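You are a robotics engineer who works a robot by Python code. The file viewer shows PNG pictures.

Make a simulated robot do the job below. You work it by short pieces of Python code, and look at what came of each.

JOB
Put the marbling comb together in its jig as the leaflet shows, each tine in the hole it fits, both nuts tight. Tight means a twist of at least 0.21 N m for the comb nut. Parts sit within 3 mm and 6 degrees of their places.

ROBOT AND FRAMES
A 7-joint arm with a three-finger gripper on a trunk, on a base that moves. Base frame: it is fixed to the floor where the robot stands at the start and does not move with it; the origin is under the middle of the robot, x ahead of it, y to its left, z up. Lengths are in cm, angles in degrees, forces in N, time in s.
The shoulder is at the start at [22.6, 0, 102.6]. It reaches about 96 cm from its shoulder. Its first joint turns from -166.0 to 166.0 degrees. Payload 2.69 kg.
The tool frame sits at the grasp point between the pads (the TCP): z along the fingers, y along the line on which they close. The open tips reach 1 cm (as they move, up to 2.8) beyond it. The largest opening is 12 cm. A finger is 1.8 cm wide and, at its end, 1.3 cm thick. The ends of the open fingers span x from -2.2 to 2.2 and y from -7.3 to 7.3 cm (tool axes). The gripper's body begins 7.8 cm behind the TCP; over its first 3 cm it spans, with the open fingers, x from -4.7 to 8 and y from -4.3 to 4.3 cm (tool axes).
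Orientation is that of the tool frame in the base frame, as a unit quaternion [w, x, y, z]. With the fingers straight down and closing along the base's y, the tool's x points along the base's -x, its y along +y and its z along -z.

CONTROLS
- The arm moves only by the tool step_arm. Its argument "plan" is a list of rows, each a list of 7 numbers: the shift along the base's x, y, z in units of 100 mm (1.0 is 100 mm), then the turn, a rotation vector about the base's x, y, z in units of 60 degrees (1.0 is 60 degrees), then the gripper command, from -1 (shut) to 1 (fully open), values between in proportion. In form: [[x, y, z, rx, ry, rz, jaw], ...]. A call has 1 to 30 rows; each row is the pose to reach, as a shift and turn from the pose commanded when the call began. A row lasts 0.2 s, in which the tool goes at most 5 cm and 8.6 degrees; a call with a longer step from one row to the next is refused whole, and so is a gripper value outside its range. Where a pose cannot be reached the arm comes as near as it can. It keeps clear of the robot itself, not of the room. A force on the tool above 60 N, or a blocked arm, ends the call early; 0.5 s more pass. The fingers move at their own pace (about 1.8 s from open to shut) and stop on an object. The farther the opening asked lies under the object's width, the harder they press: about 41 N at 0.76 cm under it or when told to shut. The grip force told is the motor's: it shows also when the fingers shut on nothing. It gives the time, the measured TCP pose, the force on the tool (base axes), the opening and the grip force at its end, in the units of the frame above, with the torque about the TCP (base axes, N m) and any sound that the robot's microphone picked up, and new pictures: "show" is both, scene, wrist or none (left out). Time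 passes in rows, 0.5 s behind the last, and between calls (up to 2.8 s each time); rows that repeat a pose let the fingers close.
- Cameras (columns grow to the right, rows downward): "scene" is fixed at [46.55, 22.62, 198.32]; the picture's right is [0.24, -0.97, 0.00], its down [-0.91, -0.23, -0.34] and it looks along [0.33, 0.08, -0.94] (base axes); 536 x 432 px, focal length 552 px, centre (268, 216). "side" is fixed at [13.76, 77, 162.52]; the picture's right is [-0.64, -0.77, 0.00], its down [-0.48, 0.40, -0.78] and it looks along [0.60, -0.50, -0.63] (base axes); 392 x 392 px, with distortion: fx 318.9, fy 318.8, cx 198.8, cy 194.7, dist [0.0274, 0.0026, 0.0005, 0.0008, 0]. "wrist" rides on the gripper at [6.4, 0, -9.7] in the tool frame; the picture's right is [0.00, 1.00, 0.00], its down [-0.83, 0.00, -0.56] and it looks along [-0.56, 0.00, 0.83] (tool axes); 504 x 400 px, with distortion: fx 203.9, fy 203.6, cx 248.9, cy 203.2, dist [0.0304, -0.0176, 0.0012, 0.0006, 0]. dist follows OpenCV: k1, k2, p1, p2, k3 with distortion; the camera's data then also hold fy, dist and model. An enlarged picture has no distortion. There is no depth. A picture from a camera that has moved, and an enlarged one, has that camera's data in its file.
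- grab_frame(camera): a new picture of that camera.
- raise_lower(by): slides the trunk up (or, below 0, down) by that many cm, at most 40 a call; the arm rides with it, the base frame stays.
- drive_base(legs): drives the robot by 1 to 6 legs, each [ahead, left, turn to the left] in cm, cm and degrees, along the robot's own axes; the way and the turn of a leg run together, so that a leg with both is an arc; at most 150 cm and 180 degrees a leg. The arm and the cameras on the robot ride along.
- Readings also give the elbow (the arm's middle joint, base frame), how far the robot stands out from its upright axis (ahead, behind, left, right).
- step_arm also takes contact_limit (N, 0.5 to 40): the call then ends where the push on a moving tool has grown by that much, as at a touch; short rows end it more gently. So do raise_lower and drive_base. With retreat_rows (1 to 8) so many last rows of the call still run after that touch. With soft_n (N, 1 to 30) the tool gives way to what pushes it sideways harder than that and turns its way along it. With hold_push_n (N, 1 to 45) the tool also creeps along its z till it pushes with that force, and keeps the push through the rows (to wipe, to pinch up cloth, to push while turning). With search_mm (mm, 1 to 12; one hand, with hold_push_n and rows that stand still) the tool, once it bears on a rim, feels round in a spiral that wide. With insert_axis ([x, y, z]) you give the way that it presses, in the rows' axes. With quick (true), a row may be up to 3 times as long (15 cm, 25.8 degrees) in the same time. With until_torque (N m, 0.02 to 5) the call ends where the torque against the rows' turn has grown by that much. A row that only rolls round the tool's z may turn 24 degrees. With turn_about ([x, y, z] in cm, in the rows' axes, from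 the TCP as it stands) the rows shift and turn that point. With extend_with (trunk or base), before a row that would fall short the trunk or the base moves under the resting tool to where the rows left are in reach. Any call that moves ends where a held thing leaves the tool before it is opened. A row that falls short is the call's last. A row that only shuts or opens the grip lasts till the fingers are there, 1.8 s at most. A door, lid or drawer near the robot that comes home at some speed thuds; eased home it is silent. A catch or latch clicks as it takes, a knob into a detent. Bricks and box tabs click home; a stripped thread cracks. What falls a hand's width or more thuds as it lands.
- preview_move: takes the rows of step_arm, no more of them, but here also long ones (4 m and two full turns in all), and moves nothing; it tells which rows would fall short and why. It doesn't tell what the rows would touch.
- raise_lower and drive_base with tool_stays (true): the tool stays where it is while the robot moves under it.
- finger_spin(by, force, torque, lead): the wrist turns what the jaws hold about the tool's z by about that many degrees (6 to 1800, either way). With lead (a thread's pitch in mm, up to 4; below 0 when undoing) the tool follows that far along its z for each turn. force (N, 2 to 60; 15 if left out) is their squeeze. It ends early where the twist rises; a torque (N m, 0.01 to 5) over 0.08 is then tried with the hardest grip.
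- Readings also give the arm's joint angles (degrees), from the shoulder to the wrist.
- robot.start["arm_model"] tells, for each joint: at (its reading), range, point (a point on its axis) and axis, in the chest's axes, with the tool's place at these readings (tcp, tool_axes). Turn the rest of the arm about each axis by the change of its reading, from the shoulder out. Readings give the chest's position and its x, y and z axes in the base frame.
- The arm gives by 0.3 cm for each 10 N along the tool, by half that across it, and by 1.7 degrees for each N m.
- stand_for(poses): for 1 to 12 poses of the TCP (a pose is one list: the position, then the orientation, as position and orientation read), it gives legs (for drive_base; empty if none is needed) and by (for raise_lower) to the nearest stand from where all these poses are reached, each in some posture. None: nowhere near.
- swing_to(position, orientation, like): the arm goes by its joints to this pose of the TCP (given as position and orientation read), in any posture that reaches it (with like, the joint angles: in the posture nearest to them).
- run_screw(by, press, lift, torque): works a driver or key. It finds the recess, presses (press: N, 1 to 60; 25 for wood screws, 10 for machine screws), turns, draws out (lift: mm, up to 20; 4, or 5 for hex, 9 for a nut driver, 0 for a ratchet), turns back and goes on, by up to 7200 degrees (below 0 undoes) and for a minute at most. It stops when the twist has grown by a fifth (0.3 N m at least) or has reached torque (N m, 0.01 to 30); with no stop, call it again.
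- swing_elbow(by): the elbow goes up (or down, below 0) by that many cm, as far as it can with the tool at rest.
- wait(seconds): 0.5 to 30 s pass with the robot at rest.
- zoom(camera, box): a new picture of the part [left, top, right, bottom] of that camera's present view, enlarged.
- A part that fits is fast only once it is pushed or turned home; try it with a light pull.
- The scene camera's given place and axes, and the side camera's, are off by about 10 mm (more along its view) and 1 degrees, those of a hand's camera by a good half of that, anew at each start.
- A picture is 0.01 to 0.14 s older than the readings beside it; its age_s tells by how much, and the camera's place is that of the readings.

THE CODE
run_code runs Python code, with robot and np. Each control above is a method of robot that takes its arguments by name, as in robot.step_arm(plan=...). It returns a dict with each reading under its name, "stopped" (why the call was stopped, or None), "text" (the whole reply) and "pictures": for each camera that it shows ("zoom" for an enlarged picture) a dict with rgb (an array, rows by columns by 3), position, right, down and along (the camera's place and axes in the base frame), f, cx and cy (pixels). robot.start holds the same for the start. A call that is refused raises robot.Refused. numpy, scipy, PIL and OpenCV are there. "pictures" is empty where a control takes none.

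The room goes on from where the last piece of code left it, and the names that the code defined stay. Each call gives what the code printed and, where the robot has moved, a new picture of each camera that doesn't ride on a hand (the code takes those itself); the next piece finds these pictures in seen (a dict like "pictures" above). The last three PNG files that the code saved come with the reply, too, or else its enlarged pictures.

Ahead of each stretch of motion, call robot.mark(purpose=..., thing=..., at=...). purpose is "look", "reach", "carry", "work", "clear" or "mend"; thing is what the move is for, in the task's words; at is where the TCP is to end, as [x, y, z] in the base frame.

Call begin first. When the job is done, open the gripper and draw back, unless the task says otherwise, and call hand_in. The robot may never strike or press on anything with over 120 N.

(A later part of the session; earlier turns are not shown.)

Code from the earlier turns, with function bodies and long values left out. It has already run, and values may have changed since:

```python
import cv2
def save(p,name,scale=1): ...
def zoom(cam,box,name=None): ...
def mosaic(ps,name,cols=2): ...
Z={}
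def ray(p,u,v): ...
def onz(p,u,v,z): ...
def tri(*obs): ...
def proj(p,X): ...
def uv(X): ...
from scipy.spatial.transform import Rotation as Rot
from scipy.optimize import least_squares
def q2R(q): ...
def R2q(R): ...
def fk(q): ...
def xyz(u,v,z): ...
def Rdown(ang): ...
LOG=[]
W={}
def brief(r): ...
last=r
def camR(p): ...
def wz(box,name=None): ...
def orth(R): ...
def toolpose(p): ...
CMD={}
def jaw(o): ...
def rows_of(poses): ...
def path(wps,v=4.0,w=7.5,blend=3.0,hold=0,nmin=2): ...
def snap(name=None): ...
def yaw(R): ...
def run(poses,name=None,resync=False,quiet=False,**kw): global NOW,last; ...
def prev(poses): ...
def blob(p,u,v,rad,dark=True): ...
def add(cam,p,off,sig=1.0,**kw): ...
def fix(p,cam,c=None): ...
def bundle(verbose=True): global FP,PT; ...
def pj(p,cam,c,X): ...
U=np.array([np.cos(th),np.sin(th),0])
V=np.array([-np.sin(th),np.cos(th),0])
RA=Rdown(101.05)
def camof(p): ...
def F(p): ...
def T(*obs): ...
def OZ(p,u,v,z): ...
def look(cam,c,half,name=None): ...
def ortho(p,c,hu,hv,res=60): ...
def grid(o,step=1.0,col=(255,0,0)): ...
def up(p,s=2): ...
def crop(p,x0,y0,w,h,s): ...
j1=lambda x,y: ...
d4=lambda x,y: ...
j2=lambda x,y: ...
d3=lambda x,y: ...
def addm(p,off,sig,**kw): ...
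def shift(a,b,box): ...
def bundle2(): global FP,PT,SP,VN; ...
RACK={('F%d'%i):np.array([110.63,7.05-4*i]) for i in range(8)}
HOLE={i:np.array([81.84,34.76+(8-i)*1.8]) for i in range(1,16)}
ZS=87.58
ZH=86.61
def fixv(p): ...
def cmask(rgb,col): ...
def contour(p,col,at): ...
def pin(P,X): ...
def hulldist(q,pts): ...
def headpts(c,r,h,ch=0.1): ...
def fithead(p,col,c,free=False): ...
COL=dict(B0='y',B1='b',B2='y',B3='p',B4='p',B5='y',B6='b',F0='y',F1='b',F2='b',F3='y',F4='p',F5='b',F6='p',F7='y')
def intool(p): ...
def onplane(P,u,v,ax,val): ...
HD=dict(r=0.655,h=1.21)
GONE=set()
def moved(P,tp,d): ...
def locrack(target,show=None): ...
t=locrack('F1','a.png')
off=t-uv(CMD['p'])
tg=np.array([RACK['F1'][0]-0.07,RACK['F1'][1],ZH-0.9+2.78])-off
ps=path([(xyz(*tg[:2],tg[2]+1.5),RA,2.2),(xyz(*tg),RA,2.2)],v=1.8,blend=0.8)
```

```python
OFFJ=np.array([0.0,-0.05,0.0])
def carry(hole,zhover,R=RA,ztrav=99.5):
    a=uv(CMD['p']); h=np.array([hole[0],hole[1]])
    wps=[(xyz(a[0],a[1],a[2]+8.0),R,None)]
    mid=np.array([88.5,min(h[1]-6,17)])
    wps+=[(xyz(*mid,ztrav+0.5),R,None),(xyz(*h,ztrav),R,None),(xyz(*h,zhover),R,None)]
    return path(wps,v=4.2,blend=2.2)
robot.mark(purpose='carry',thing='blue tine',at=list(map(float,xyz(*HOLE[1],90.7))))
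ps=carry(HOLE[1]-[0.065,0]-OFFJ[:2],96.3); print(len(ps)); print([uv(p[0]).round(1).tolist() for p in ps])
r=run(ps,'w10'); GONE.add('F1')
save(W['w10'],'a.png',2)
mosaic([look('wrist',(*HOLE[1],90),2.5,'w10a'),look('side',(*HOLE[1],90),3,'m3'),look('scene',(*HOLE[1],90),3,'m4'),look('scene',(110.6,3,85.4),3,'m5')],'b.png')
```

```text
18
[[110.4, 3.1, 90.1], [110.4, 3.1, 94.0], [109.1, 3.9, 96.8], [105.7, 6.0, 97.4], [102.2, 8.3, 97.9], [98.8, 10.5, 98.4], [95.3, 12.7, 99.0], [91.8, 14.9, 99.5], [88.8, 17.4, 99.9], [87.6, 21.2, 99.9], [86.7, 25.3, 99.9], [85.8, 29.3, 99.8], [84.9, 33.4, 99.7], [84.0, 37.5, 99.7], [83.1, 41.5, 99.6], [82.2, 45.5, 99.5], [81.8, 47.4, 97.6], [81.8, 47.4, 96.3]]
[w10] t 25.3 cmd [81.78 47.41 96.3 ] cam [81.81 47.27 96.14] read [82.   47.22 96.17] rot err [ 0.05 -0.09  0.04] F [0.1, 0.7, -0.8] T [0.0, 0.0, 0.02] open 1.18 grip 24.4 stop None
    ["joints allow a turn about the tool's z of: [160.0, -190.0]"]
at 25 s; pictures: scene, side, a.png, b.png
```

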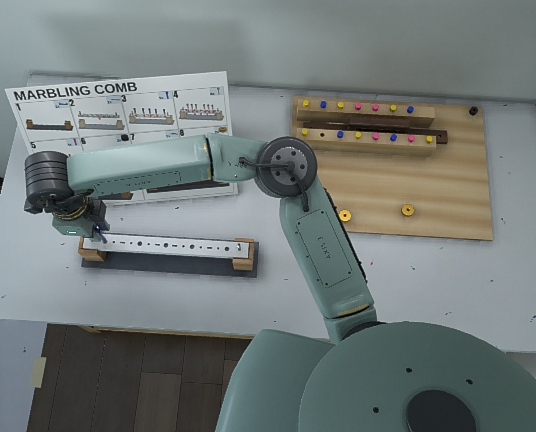

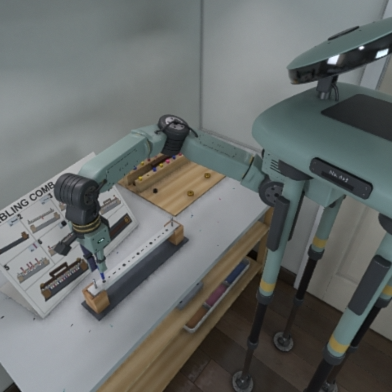

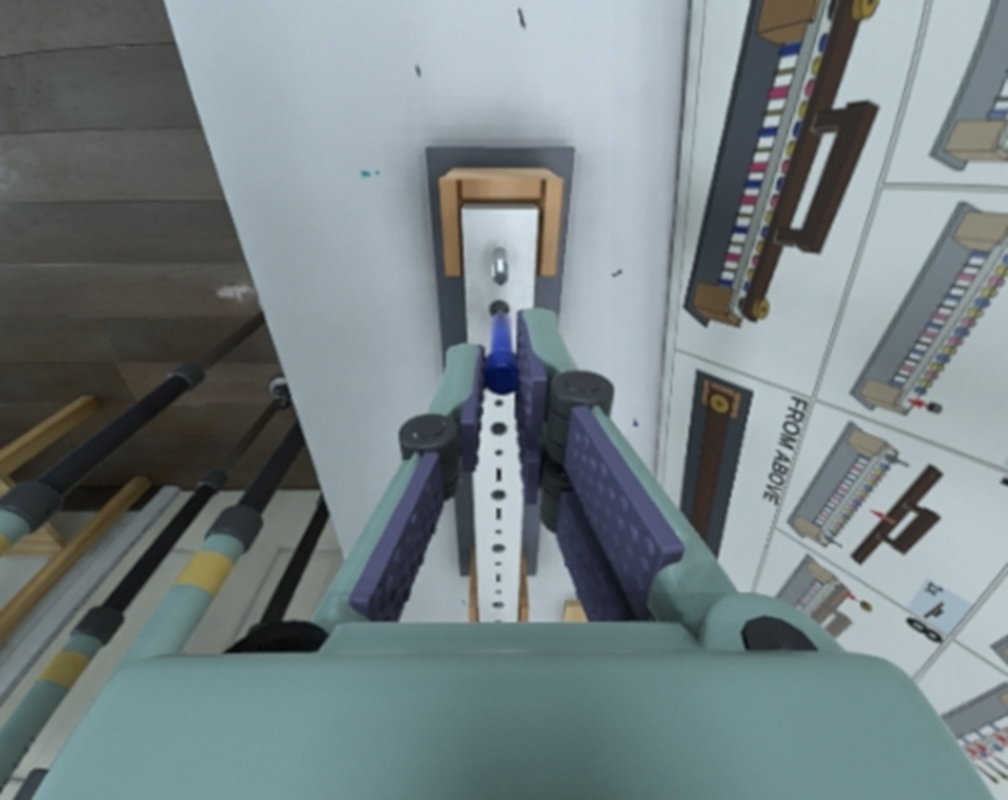

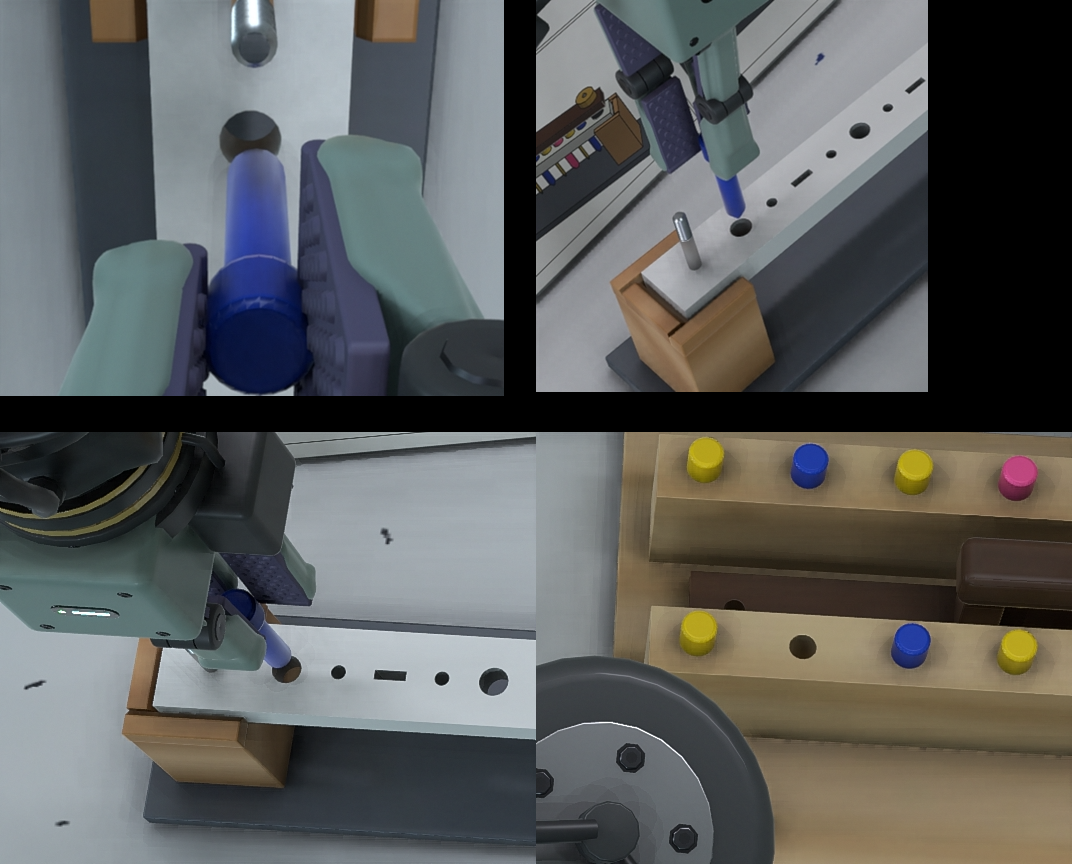

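```python
def edgepts(p,col,near,tol):
    m=cmask(p['rgb'],col).astype(np.uint8); m=cv2.morphologyEx(m,cv2.MORPH_CLOSE,np.ones((3,3),np.uint8))
    cs,_=cv2.findContours(m,cv2.RETR_EXTERNAL,cv2.CHAIN_APPROX_NONE); k=np.vstack([c_[:,0] for c_ in cs]).astype(float)
    return k[np.abs(hulldist(near,k))<tol]
def draw(p,qs,s=2,box=None):
    im=up(p,s).copy()
    for q in qs:
        h=cv2.convexHull(((q+.5)*s*16).astype(np.int32)); cv2.polylines(im,[h],True,(0,255,0),1,cv2.LINE_AA,4)
    if box is not None: im=im[box[1]*s:box[3]*s,box[0]*s:box[2]*s]
    return im
mosaic([crop(Z['m3'],160,140,110,110,7),crop(Z['m4'],225,170,110,110,7)],'a.png')
mosaic([crop(W['w10a'],150,80,200,200,4),up((cmask(W['w10a']['rgb'],'b')[80:280,150:350,None]*np.array([255,255,255])).astype(np.uint8),4)],'b.png')
```

```text
at 25 s; pictures: a.png, b.png
```

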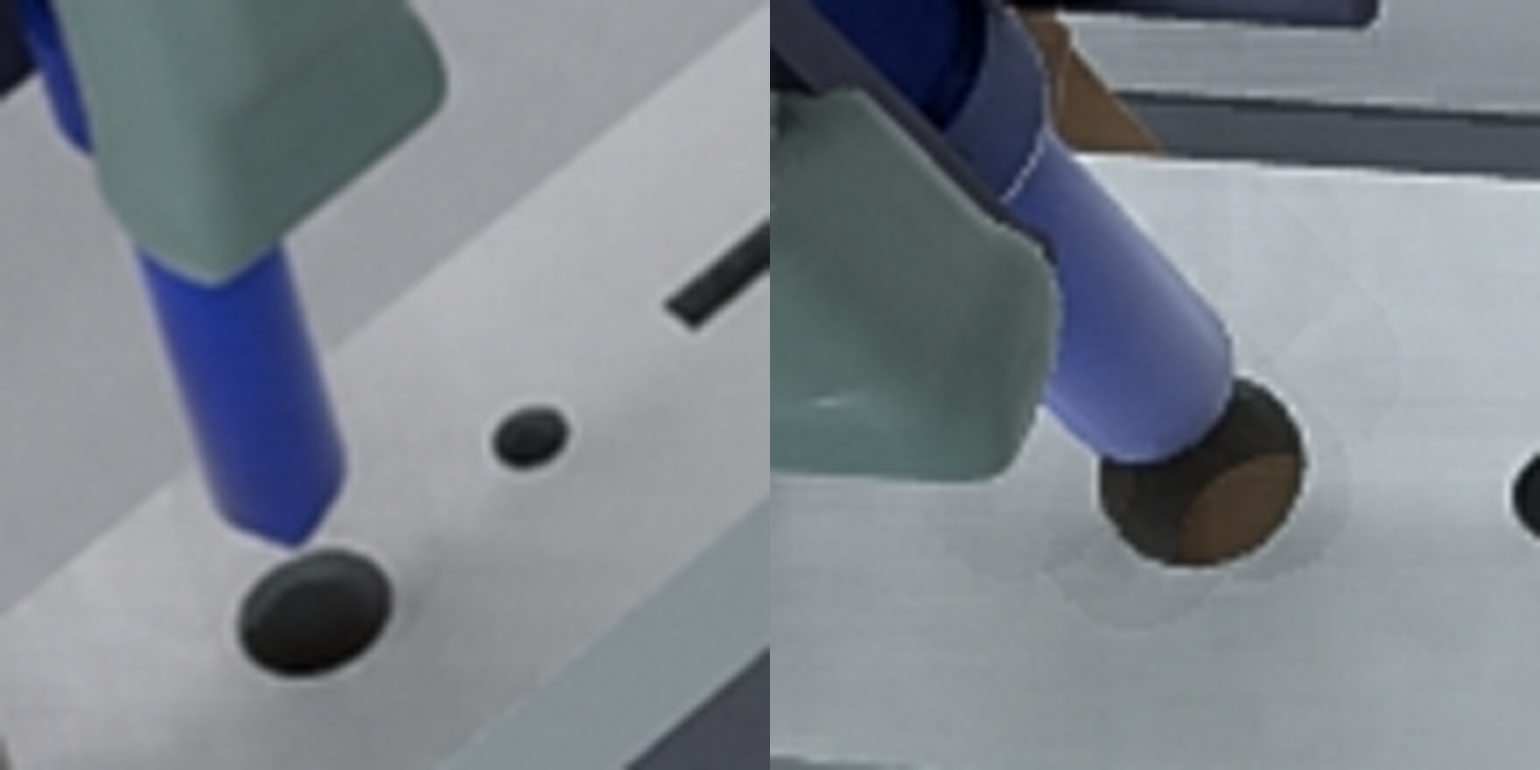

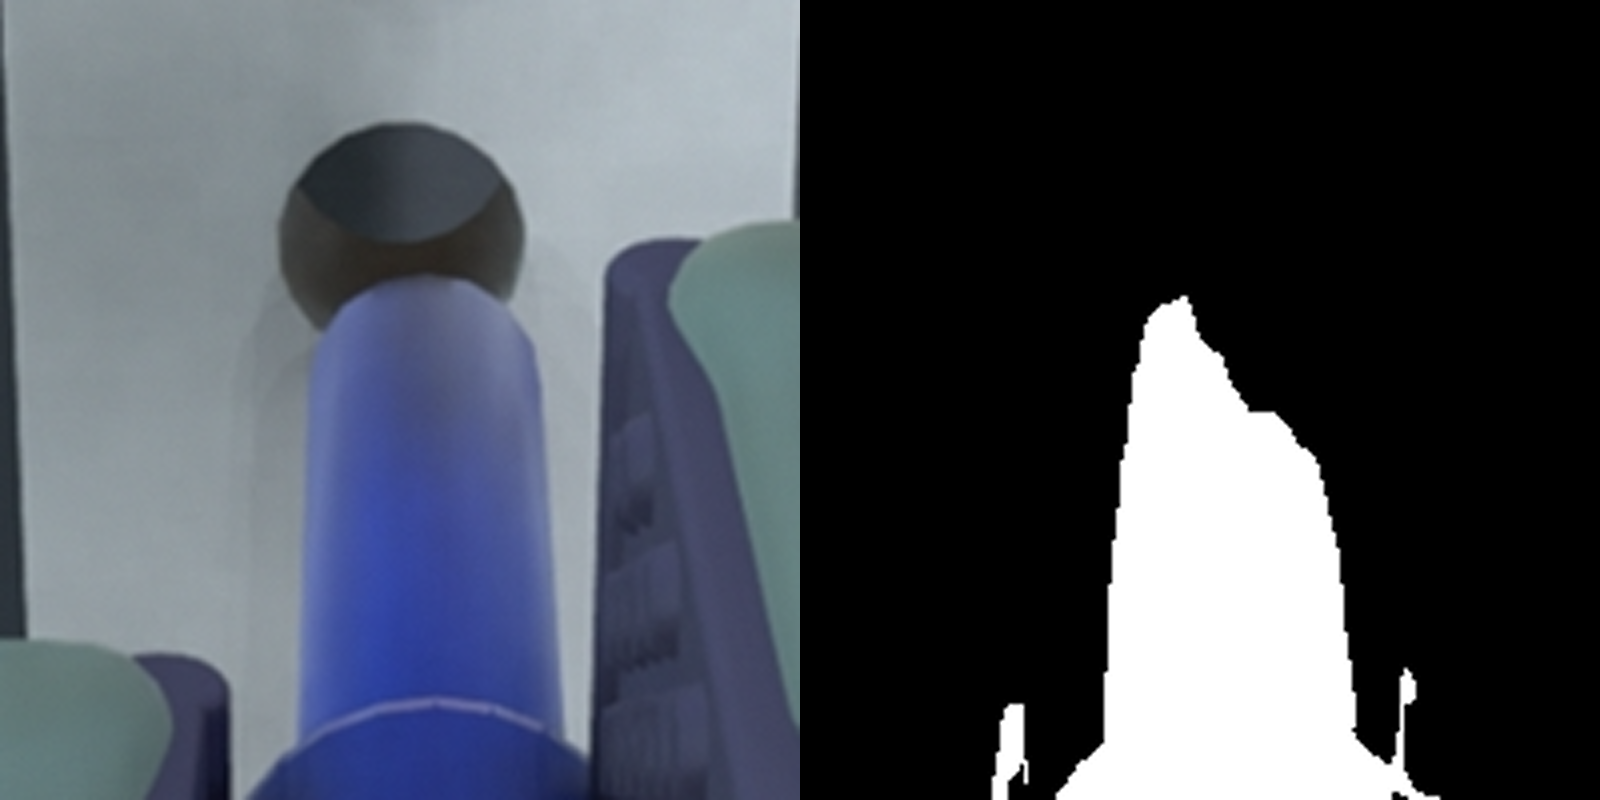

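```python
from scipy.ndimage import map_coordinates
EZ=np.array([0,0,1.])
TN=dict(b=dict(r=0.45,L=4.6,cone=0.7,rt=0.06),y=dict(r=0.2,L=4.6,cone=0.7,rt=0.04),p=dict(w=0.5,t=0.12,L=4.6,cone=0.7))
def circ(c,r,ax=EZ,n=48):
    e1=np.cross(V,ax); e1/=np.linalg.norm(e1); e2=np.cross(ax,e1); a=np.linspace(0,2*np.pi,n,endpoint=False)
    return c+r*(np.cos(a)[:,None]*e1+np.sin(a)[:,None]*e2)
def tinepts(col,tip,tu,tv,top,T_=None,psi=0):
    t=T_ or TN[col]; ax=EZ+np.radians(tu)*U+np.radians(tv)*V; ax/=np.linalg.norm(ax)
    if col!='p': return np.vstack([circ(tip,t['rt'],ax,12),circ(tip+ax*t['cone'],t['r'],ax),circ(tip+ax*top,t['r'],ax)]),ax
    e2=np.cos(np.radians(psi))*V-np.sin(np.radians(psi))*U; e2-=ax*(e2@ax); e1=np.cross(e2,ax)
    return np.array([tip+ax*h+a*w*e2+b*tt*e1 for h,w,tt in ((0,t.get('wt',0.05),t.get('tt',0.03)),(t['cone'],t['w'],t['t']),(top,t['w'],t['t'])) for a in (-1,1) for b in (-1,1)]),ax
def polysamp(q,step=2.5,closed=True):
    a=q; b=np.roll(q,-1,0)
    if not closed: a,b=a[:-1],b[:-1]
    L=np.linalg.norm(b-a,axis=1); s=np.r_[0,np.cumsum(L)]; x=np.arange(step/2,s[-1],step); i=np.searchsorted(s,x)-1
    e=(b-a)[i]/L[i,None]; return a[i]+e*(x-s[i])[:,None], np.stack([e[:,1],-e[:,0]],1)
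def hull(q): return q[cv2.convexHull(q.astype(np.float32),returnPoints=False)[:,0]]
def findedges(p,pts,nrm,rng,thr=5):
    if '_f' not in p: p['_f']=cv2.GaussianBlur(p['rgb'].astype(np.float32),(0,0),0.7)
    im=p['_f']; H_,W_=im.shape[:2]
    ok=(pts[:,0]>2)&(pts[:,1]>2)&(pts[:,0]<W_-3)&(pts[:,1]<H_-3); pts,nrm=pts[ok],nrm[ok]
    if not len(pts): return np.zeros((0,2))
    s=np.arange(-rng-1,rng+1.01,0.5); tg=np.stack([-nrm[:,1],nrm[:,0]],1); prof=0
    for k in (-1,0,1):
        Q=pts[:,None]+s[None,:,None]*nrm[:,None]+k*tg[:,None]
        prof=prof+np.stack([map_coordinates(im[...,ch],[Q[...,1],Q[...,0]],order=1,mode='nearest') for ch in range(3)],-1)/3
    g=np.linalg.norm(prof[:,2:]-prof[:,:-2],axis=2); ss=s[1:-1]
    gw=np.minimum(g,60)*np.exp(-0.5*(ss/(rng*0.8))**2)+g*1e-2; lm=np.zeros_like(g,bool); lm[:,1:-1]=(g[:,1:-1]>=g[:,2:])&(g[:,1:-1]>=g[:,:-2])
    j=np.argmax(gw*lm,1); i=np.arange(len(j)); good=(g[i,j]>thr)&lm[i,j]; j=np.clip(j,1,len(ss)-2)
    den=g[i,j-1]-2*g[i,j]+g[i,j+1]; dd=np.where(np.abs(den)>1e-6,0.5*(g[i,j-1]-g[i,j+1])/np.where(np.abs(den)>1e-6,den,1),0)
    return (pts+nrm*(ss[j]+0.5*np.clip(dd,-1,1))[:,None])[good]
KIND={i:k for i,k in zip(range(1,16),'bypybypbpybypyb')}
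def rim(i):
    c=xyz(*HOLE[i],ZS)
    if KIND[i]=='p': return np.array([c+a*0.16*U+b*0.55*V for a,b in ((1,1),(1,-1),(-1,-1),(-1,1))])
    return circ(c,0.5 if KIND[i]=='b' else 0.25)
PLACED=set()
def shifted(P,d): return dict(P,position=P['position']+xyz(*d))
def fingerhulls(P,tp,tR,o):
    out=[]
    for x0,x1,sg in ((-.95,.95,-1),(.35,2.25,1),(-2.25,-.35,1)):
        out.append(np.array([tp+tR@np.array([x,sg*y,z]) for x in (x0,x1) for y in (o/2-0.05,o/2+1.4) for z in (2.85,-1.5)]))
    return [pin(P,a) for a in out]
def fittine(col,hi,pics,depth,x0=None,free=(),verbose=True,show='a.png',psi0=0):
    """pics: wrist first. returns tip offset from the hole (du,dv,dz), tilt, wrist camera error"""
    tp,tR=toolpose(pics[0]); Ps=[F(p) for p in pics]; T0=dict(TN[col]); tipz=2.78+(1.2-depth)+T0['L']
    tip0=uv(tp+tR@np.array([0,0.065,tipz]))
    x=np.r_[tip0,0,0,psi0,np.zeros(3*len(pics)),[T0[k] for k in free]]; npic=len(pics)
    if x0 is not None: x[:3]=x0
    def model(x,k):
        T_=dict(T0,**dict(zip(free,x[6+3*npic:]))); top=T_['L']-(0.1 if k==0 else 0.5)
        return tinepts(col,xyz(*x[:3]),x[3],x[4],top,T_,x[5])
    cam=lambda x,k: shifted(Ps[k],x[6+3*k:9+3*k])
    for it,rng in enumerate((9,6,4,2.5,2)):
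        E=[]
        for k,p in enumerate(pics):
            P=cam(x,k); pts3,ax=model(x,k); q=pin(P,pts3); sc=1 if k==0 else 0.6; rg=max(2,rng*sc)
            tpt=tp+xyz(*x[6:9]); occ=fingerhulls(P,tpt,tR,last['opening'])
            hb=xyz(*x[:3])+ax*T0['L']; occ.append(pin(P,headpts(hb+ax*1.2,0.68,1.2)))
            def vis(a,extra=()):
                m=np.ones(len(a),bool)
                for o in list(occ)+list(extra): m&=hulldist(o,a)>2.5
                return m
            a,n=polysamp(hull(q)); m=vis(a)
            topq=pin(P,xyz(*x[:3])+ax*(T0['L']-1.2)); tq=pin(P,xyz(*x[:3]))
            if k>0: m&=((a-tq)@(topq-tq))<((topq-tq)@(topq-tq))*0.8
            if it>0: E.append((k,'t',findedges(p,a[m],n[m],rg)))
            heads=[pin(P,headpts(xyz(*HOLE[j],ZS+1.2),0.68,1.2)) for j in PLACED]
            studs=[pin(P,np.vstack([circ(xyz(81.84,vv,ZS),0.32),circ(xyz(81.84,vv,ZS+3.65),0.32)])) for vv in (49.96,19.56)]
            for j in range(max(1,hi-4),min(15,hi+4)+1):
                if j in PLACED: continue
                a,n=polysamp(pin(P,rim(j))); m=vis(a,[q]+heads+studs)
                if m.sum()>3: E.append((k,j,findedges(p,a[m],n[m],rg if KIND[j]!='p' or it>1 else min(rg,4))))
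            if k==0:
                for sg in (-1,1):
                    ln=np.array([xyz(HOLE[hi][0]+sg*1.6,np.clip(HOLE[hi][1]+dv,21,48.5),ZS) for dv in (-4,4)]); a,n=polysamp(pin(P,ln),4,False); m=vis(a,[q])
                    E.append((k,('l',ln),findedges(p,a[m],n[m],rg)))
        E=[e for e in E if len(e[2])]
        def res(x):
            r=[]
            for k,w,e in E:
                P=cam(x,k)
                if w=='t': r.append(hulldist(pin(P,model(x,k)[0]),e))
                elif isinstance(w,tuple):
                    q=pin(P,w[1]); d=q[1]-q[0]; r.append(0.5*((e-q[0])@np.array([d[1],-d[0]]))/np.linalg.norm(d))
                else: r.append(hulldist(pin(P,rim(w)),e)*(1 if w==hi else 0.6))
            pri=[x[3:5]/2,[(x[5]-psi0)/15],x[6:9]/[.2,.2,.15],x[9:6+3*npic]/0.08,(x[:3]-tip0-x[6:9])/[0.2,0.2,0.15 if not free else 1],(x[6+3*npic:]-[T0[k] for k in free])/0.3]
            return np.concatenate(r+[np.ravel(a)*2 for a in pri])
        s=least_squares(res,x,loss='soft_l1',f_scale=0.7,x_scale=0.1,max_nfev=15); x=s.x
    d=x[:3]-np.r_[HOLE[hi],ZS]; true=uv(tp)+x[6:9]
    intl=tR.T@(xyz(*(x[:3]-true)))
    if verbose: print(f'tip-hole {d} tilt {x[3:5]} psi {x[5]:.1f} cam err {x[6:6+3*npic]} true-cmd {true-uv(CMD["p"])} tip in tool {intl} free {dict(zip(free,x[6+3*npic:].round(3)))} n {[sum(len(e[2]) for e in E if e[0]==k and e[1]=="t") for k in range(npic)]} res {np.abs(s.fun).mean():.2f}')
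    if show:
        ims=[]
        for k,p in enumerate(pics):
            P=cam(x,k); cq=pin(P,xyz(*x[:3])); hw=90 if k==0 else 54; sc=3 if k==0 else 5
            x0_,y0_=int(np.clip(cq[0]-hw,0,p['rgb'].shape[1]-2*hw)),int(np.clip(cq[1]-hw,0,p['rgb'].shape[0]-2*hw))
            ims.append(draw(p,[pin(P,model(x,k)[0]),pin(P,rim(hi))],sc,(x0_,y0_,x0_+2*hw,y0_+2*hw)))
        mosaic(ims,show,3)
    return d,x,true
d,x,true=fittine('b',1,[W['w10a'],Z['m3'],Z['m4']],0.9,free=('r','cone','rt'))
```

```text
tip-hole [ 0.08 -0.07  0.71] tilt [-0.34 -0.17] psi -0.0 cam err [-0.    0.03 -0.01 -0.01  0.01 -0.    0.02  0.01  0.01] true-cmd [ 0.04 -0.11 -0.18] tip in tool [-0.01  0.09  7.83] free {'r': np.float64(0.445), 'cone': np.float64(0.663), 'rt': np.float64(0.096)} n [97, 34, 26] res 0.14
at 25 s; pictures: a.png
```

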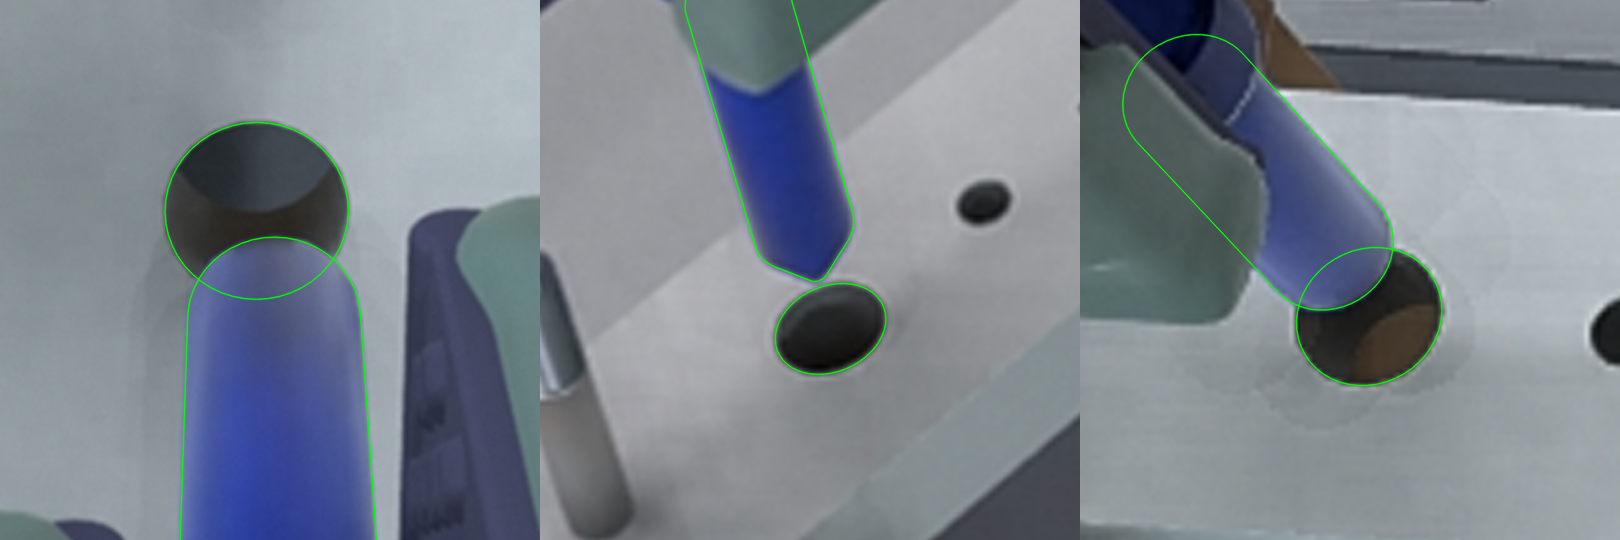

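```python
TN['b'].update(r=0.447,cone=0.66,rt=0.095,L=4.77); TN['y']['L']=4.77; TN['p']['L']=4.77
def run(poses,name=None,quiet=False,**kw):
    global last,NOW
    off=NOW[0]-CMD['p']; start=(CMD['p'].copy(),CMD['R'].copy(),CMD['o'])
    r=robot.step_arm(plan=rows_of(poses),**kw); last=r
    p=snap(name); tp,tR=toolpose(p); NOW=(tp,tR)
    CMD['o']=poses[-1][2]
    if 'hold_push_n' in kw or 'soft_n' in kw: CMD['p'],CMD['R']=tp-off,poses[-1][1].copy()
    elif r['stopped']:
        best=None; K=[start]+list(poses)
        for a,b in zip(K,K[1:]):
            e=b[0]-a[0]; f=np.clip((tp-off-a[0])@e/(e@e+1e-9),0,1); q=a[0]+f*e; dd=np.linalg.norm(q-(tp-off))
            if best is None or dd<best[0]: best=(dd,q,b[1],b[2])
        CMD['p'],CMD['R'],CMD['o']=best[1],best[2].copy(),best[3]
    else: CMD['p'],CMD['R']=poses[-1][0].copy(),poses[-1][1].copy()
    LOG.append(dict(cmd=poses[-1],cam=(tp,tR),read=(np.array(r['position']),q2R(r['orientation'])),r={k:v for k,v in r.items() if k!='pictures'}))
    if not quiet:
        print(f"[{name}] t {r['time']} goal {uv(poses[-1][0])} cam {uv(tp)} read {uv(r['position'])} rot err {Rot.from_matrix(tR@poses[-1][1].T).as_rotvec(degrees=True)} F {r['contact_force']} T {r['ft_torque']} open {r['opening']} grip {r['grasp_force']} stop {str(r['stopped'])[:60]}")
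        extra=[l for l in r['text'].split('\n') if l.split(':')[0] not in ('time','position','orientation','contact_force','ft_torque','opening','grasp_force','joint angles','elbow','trunk travel left (down, up)','robot x, y, heading','stands out','chest position','chest axes',"joints allow a turn about the tool's z of") and not l.startswith('stopped in row')]
        if extra: print('   ',extra)
    return r
def insert(d,travel,R=None,limit=6,name=None):
    a=uv(CMD['p']); R=CMD['R'] if R is None else R; xy=a[:2]-d[:2]
    zs=[min(0.3,d[2]*0.4)]; 
    while zs[-1]<d[2]+travel-0.55: zs.append(zs[-1]+0.5)
    zs.append(d[2]+travel)
    return run([(xyz(*xy,a[2]-z),R,CMD['o']) for z in zs],name,contact_limit=limit)
r=insert(d,4.77,name='w11')
mosaic([look('wrist',(*HOLE[1],88.5),2.5,'w11a'),look('side',(*HOLE[1],89),3,'m3'),look('scene',(*HOLE[1],89),3,'m4')],'b.png',3)
```

```text
[w11] t 28.0 goal [81.69 47.48 90.82] cam [81.72 47.58 90.75] read [81.99 47.46 90.95] rot err [-0.01 -0.27 -0.03] F [2.0, 0.1, 0.5] T [0.0, -0.08, -0.01] open 1.18 grip 24.3 stop None
at 28 s; pictures: scene, side, b.png
```

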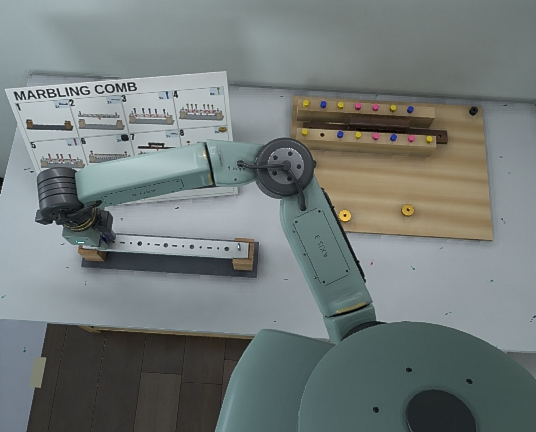

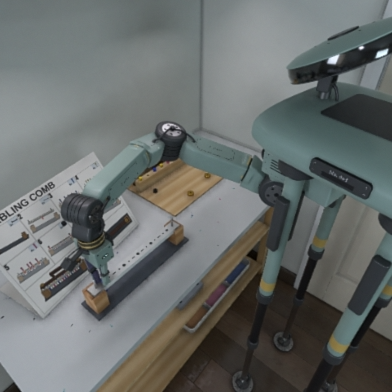

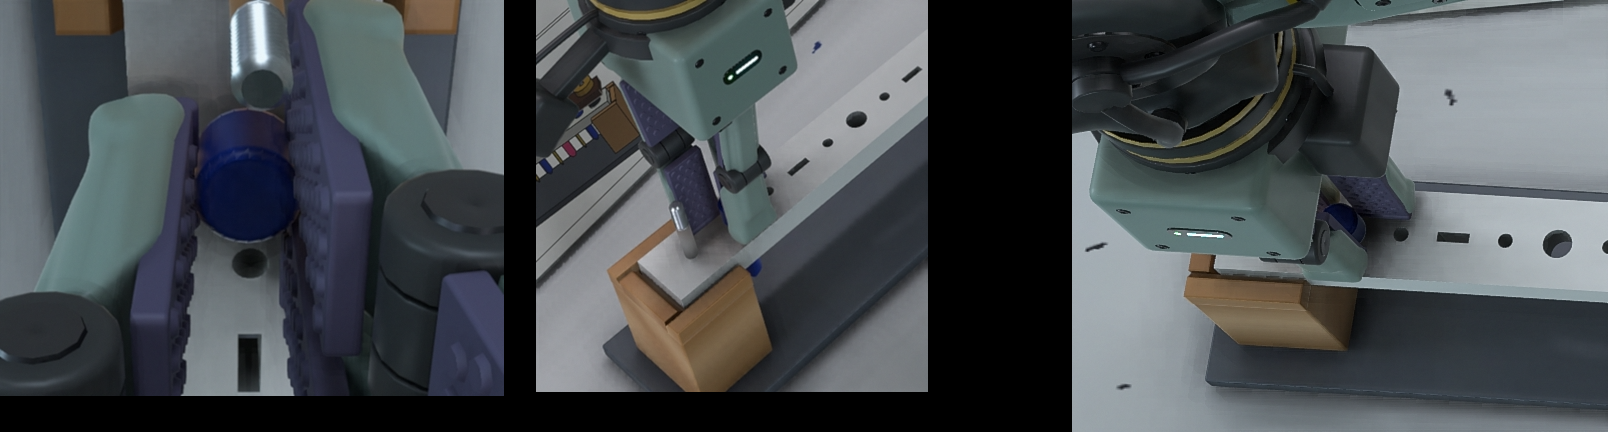

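```python
OFFR=np.array([0.17,-0.01,-0.19])
def goto_rack(n,o=2.2,release=True,what='tine'):
    a=uv(CMD['p']); R0=CMD['R']; h=RACK[n]-[0.07,0]-OFFR[:2]
    if release:
        robot.mark(purpose='clear',thing=what,at=list(map(float,CMD['p']+[0,0,5])))
        run([(CMD['p'],R0,2.2)],quiet=True)
    robot.mark(purpose='reach',thing={'b':'blue','y':'yellow','p':'pink'}[COL[n]]+' tine',at=list(map(float,xyz(*RACK[n],88.6))))
    wps=[(xyz(a[0],a[1],96.5),RA,2.2),(xyz(88.5,min(a[1]-6,17),97),RA,o),(xyz(*h,95),RA,o),(xyz(*h,91.0-OFFR[2]),RA,o)]
    run(path(wps,v=4.2,blend=2.2),'hov')
def combpics(name='b.png'):
    mosaic([look('scene',(82,44,88),6,'c1'),look('scene',(82,26,88),6,'c2'),look('side',(82,43,87),7,'c3'),look('side',(82,27,87),7,'c4')],name)
def jigcheck():
    a=look('scene',(82,47,87.5),4,'kk9'); b=look('scene',(82,22,87.5),4,'kk10')
    print('jig shift px (30 px/cm)',shift(Z['k9'],a,[85,270,280,390])[0],shift(Z['k10'],b,[290,285,470,410])[0])
goto_rack('F2',what='blue tine'); PLACED.add(1)
t=locrack('F2'); jigcheck(); combpics()
print('head1',fithead(Z['kk9'],'b',(*HOLE[1],ZS+1.21)))
```

```text
[hov] t 33.0 goal [110.41  -0.96  91.19] cam [110.55  -0.94  91.06] read [110.71  -0.95  91.08] rot err [-0.1   0.02 -0.04] F [0.5, 0.9, -0.2] T [0.01, -0.03, 0.01] open 2.2 grip 0.0 stop None
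locrack ['F2', 'F3', 'F4', 'F5', 'B1', 'B2'] d [ 0.14  0.06 -0.28  0.01 -0.01  0.03] true [110.68  -0.89  90.78] cmd [110.41  -0.96  91.19] res 0.6555118619620173
jig shift px (30 px/cm) [-0.01 -0.03] [-0.04 -0.03]
head1 (array([81.78, 47.43]), np.float64(0.3938705587146392))
at 33 s; pictures: scene, side, b.png
```

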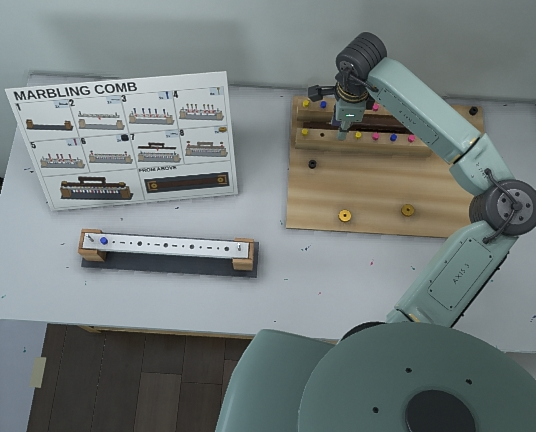

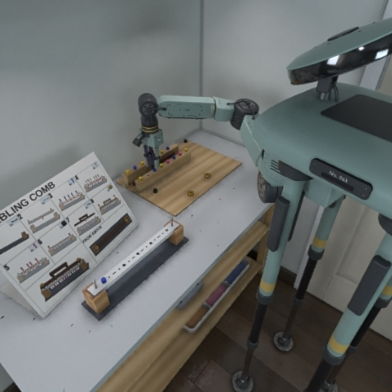

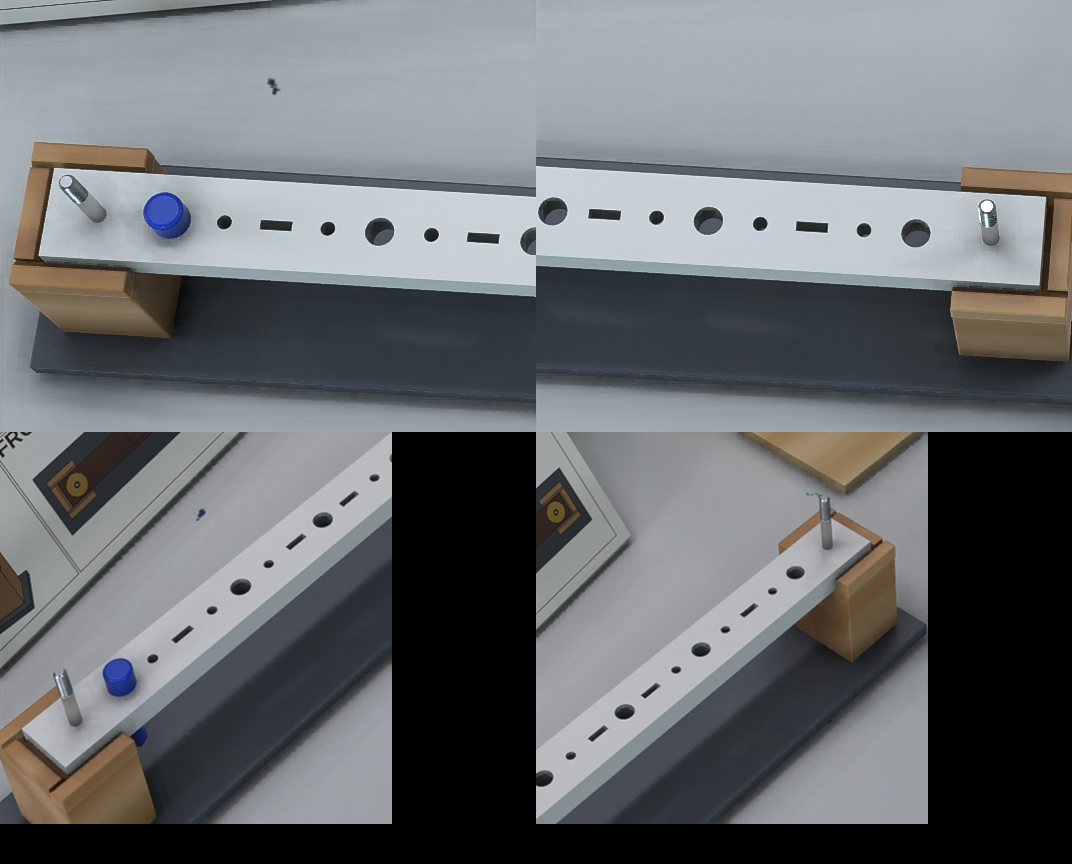

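```python
def pick(n,t,depth,o=None,grip=0.65):
    o=CMD['o'] if o is None else o
    off=t-uv(CMD['p']); tg=np.array([RACK[n][0]-0.07,RACK[n][1],ZH-depth+2.78])-off
    ps=path([(xyz(*tg[:2],tg[2]+1.5),RA,o),(xyz(*tg),RA,o)],v=1.8,blend=0.8,hold=1)
    r=run(ps+[(ps[-1][0],RA,grip)],'grip')
    W['gz']=wz([208,145,292,212])
    t2=uv(NOW[0])+np.array([0.12,0.10,-0.26]); dep=ZH+2.78-t2[2]
    print('grip true-head',t2[:2]-RACK[n]+[0.07,0],'depth',round(dep,2))
    return r,dep
OFFJ=np.array([0.03,-0.05,-0.12])
def bring(n,hi,dep,gap=0.6,R=RA):
    col=COL[n]; zh=ZS+gap+TN[col]['L']+1.2-dep+2.78-OFFJ[2]
    robot.mark(purpose='carry',thing={'b':'blue','y':'yellow','p':'pink'}[col]+' tine',at=list(map(float,xyz(*HOLE[hi],90.9))))
    r=run(carry(HOLE[hi]-[0.07,0]-OFFJ[:2],zh,R,ztrav=100),'over'); GONE.add(n)
    return measure(col,hi,dep)
def measure(col,hi,dep,**kw):
    global PICS
    PICS=[look('wrist',(*HOLE[hi],89),2.5),look('side',(*HOLE[hi],89.5),3),look('scene',(*HOLE[hi],89.5),3)]
    mosaic(PICS,'b.png',3)
    return fittine(col,hi,PICS,dep,**kw)
r,dep=pick('F2',t,0.85)
assert 1.05<r['opening']<1.3
d,x,true=bring('F2',5,dep)
```

```text
[grip] t 35.3 goal [110.31  -1.04  88.95] cam [110.42  -1.08  88.89] read [110.59  -1.1   88.93] rot err [-0.14 -0.23 -0.02] F [2.4, 0.3, -0.5] T [-0.03, -0.11, 0.03] open 1.28 grip 23.6 stop None
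    ['mean force: [1.17, 0.13, 0.01]']
grip true-head [-0.04 -0.01] depth 0.76
[over] t 39.1 goal [81.74 40.21 96.29] cam [81.86 40.23 96.32] read [82.13 39.93 96.23] rot err [-0.13 -0.06 -0.09] F [0.6, 0.0, 0.0] T [0.03, 0.02, -0.02] open 1.28 grip 23.2 stop None
tip-hole [0.19 0.03 0.68] tilt [-1.76  0.1 ] psi 0.0 cam err [-0.04 -0.09 -0.08 -0.01 -0.02  0.01  0.02 -0.02 -0.  ] true-cmd [ 0.08 -0.06 -0.06] tip in tool [0.06 0.2  7.97] free {} n [100, 32, 22] res 0.13
at 39 s; pictures: scene, side, b.png, a.png
```

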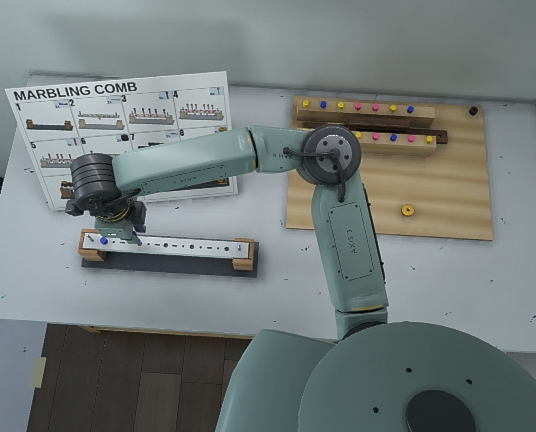

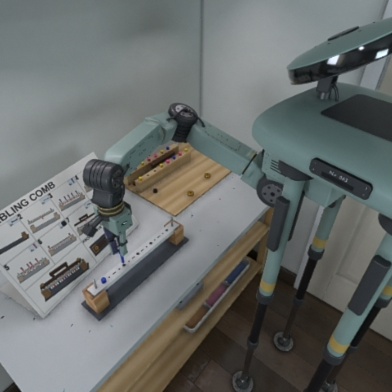

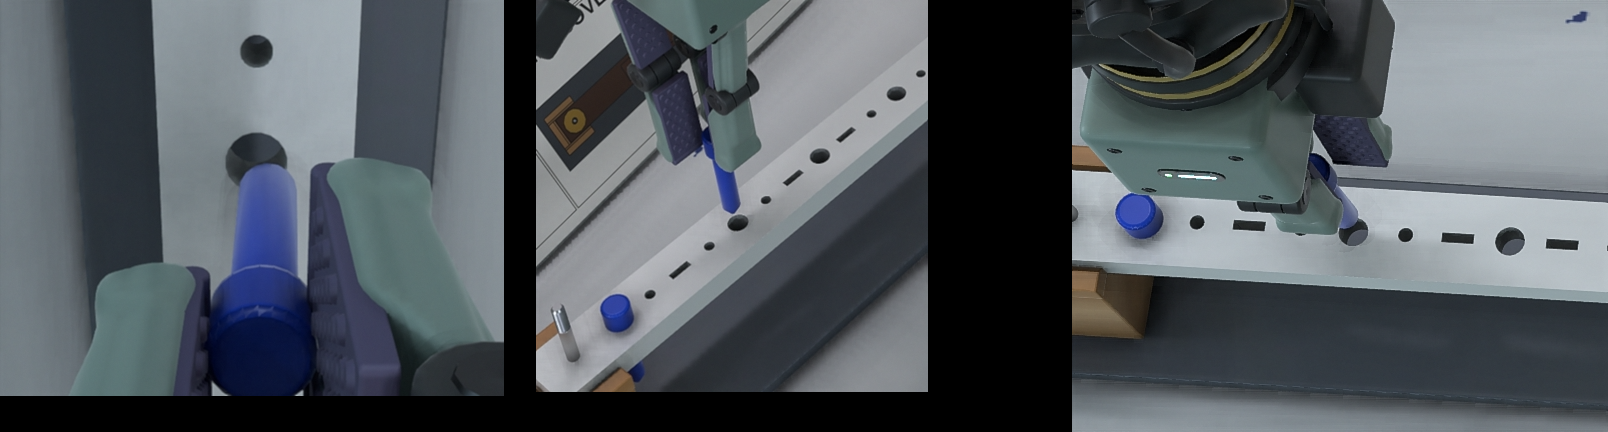

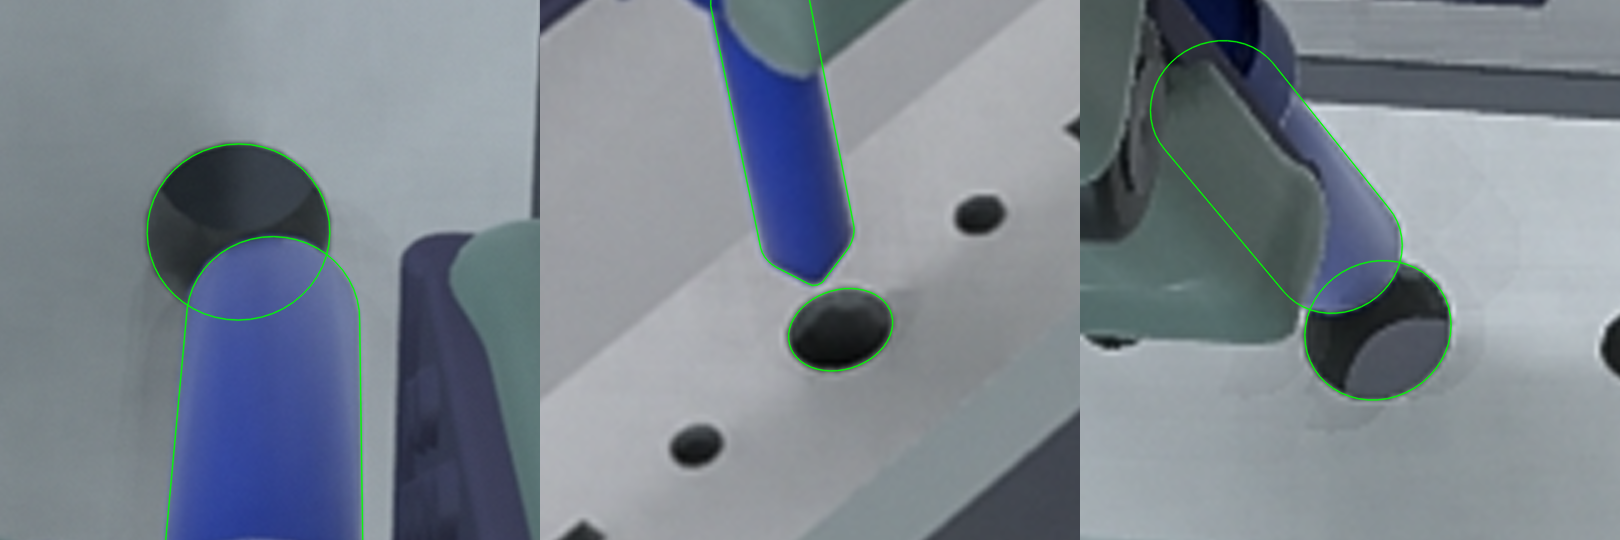

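```python
def insert(d,x,travel,R=None,limit=6,name='ins'):
    a=uv(CMD['p']); R=CMD['R'] if R is None else R; tl=np.radians(x[3:5])
    zs=[min(0.25,d[2]*0.4)]; 
    while zs[-1]<d[2]+travel-0.55: zs.append(zs[-1]+0.5)
    zs.append(d[2]+travel)
    return run([(xyz(*(a[:2]-d[:2]-tl*max(0,z-d[2]-0.6)),a[2]-z),R,CMD['o']) for z in zs],name,contact_limit=limit)
def pick(n,t,depth,o=None,grip=0.65):
    o=CMD['o'] if o is None else o
    off=t-uv(CMD['p']); tg=np.array([RACK[n][0]-0.02,RACK[n][1],ZH-depth+2.78])-off
    ps=path([(xyz(*tg[:2],tg[2]+1.5),RA,o),(xyz(*tg),RA,o)],v=1.8,blend=0.8,hold=1)
    r=run(ps+[(ps[-1][0],RA,grip)],'grip')
    W['gz']=wz([208,145,292,212])
    t2=uv(NOW[0])+np.array([0.12,0.10,-0.26]); dep=ZH+2.78-t2[2]
    print('grip true-head',t2[:2]-RACK[n],'depth',round(dep,2))
    return r,dep
r=insert(d,x,4.77)
assert not r['stopped'] or uv(NOW[0])[2]<91.3
OFFR=np.array([0.2,0.03,-0.3])
goto_rack('F5',o=1.9,what='blue tine'); PLACED.add(5)
t=locrack('F5'); jigcheck(); combpics()
mosaic([look('wrist',(111,RACK['F5'][1],87.5),3),look('side',(*RACK['F5'],88),3)],'a.png')
```

```text
[ins] t 41.8 goal [81.68 40.17 90.84] cam [81.65 40.02 90.77] read [82.01 40.08 90.87] rot err [-0.21 -0.2  -0.11] F [3.5, 0.3, 0.8] T [0.03, -0.06, 0.02] open 1.28 grip 23.5 stop None
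[hov] t 46.8 goal [110.38 -13.    91.3 ] cam [110.33 -13.02  91.11] read [110.57 -13.    91.16] rot err [ 0.02  0.06 -0.09] F [-0.1, -0.2, -0.7] T [0.0, -0.01, 0.04] open 1.85 grip 0.1 stop None
locrack ['F4', 'F5', 'F6', 'F7', 'B4', 'B5'] d [ 0.22  0.09 -0.26 -0.04 -0.01  0.  ] true [110.55 -12.93  90.84] cmd [110.38 -13.    91.3 ] res 0.7203354731941015
jig shift px (30 px/cm) [-0.03 -0.06] [-0.06 -0.02]
at 47 s; pictures: scene, side, b.png, a.png
```

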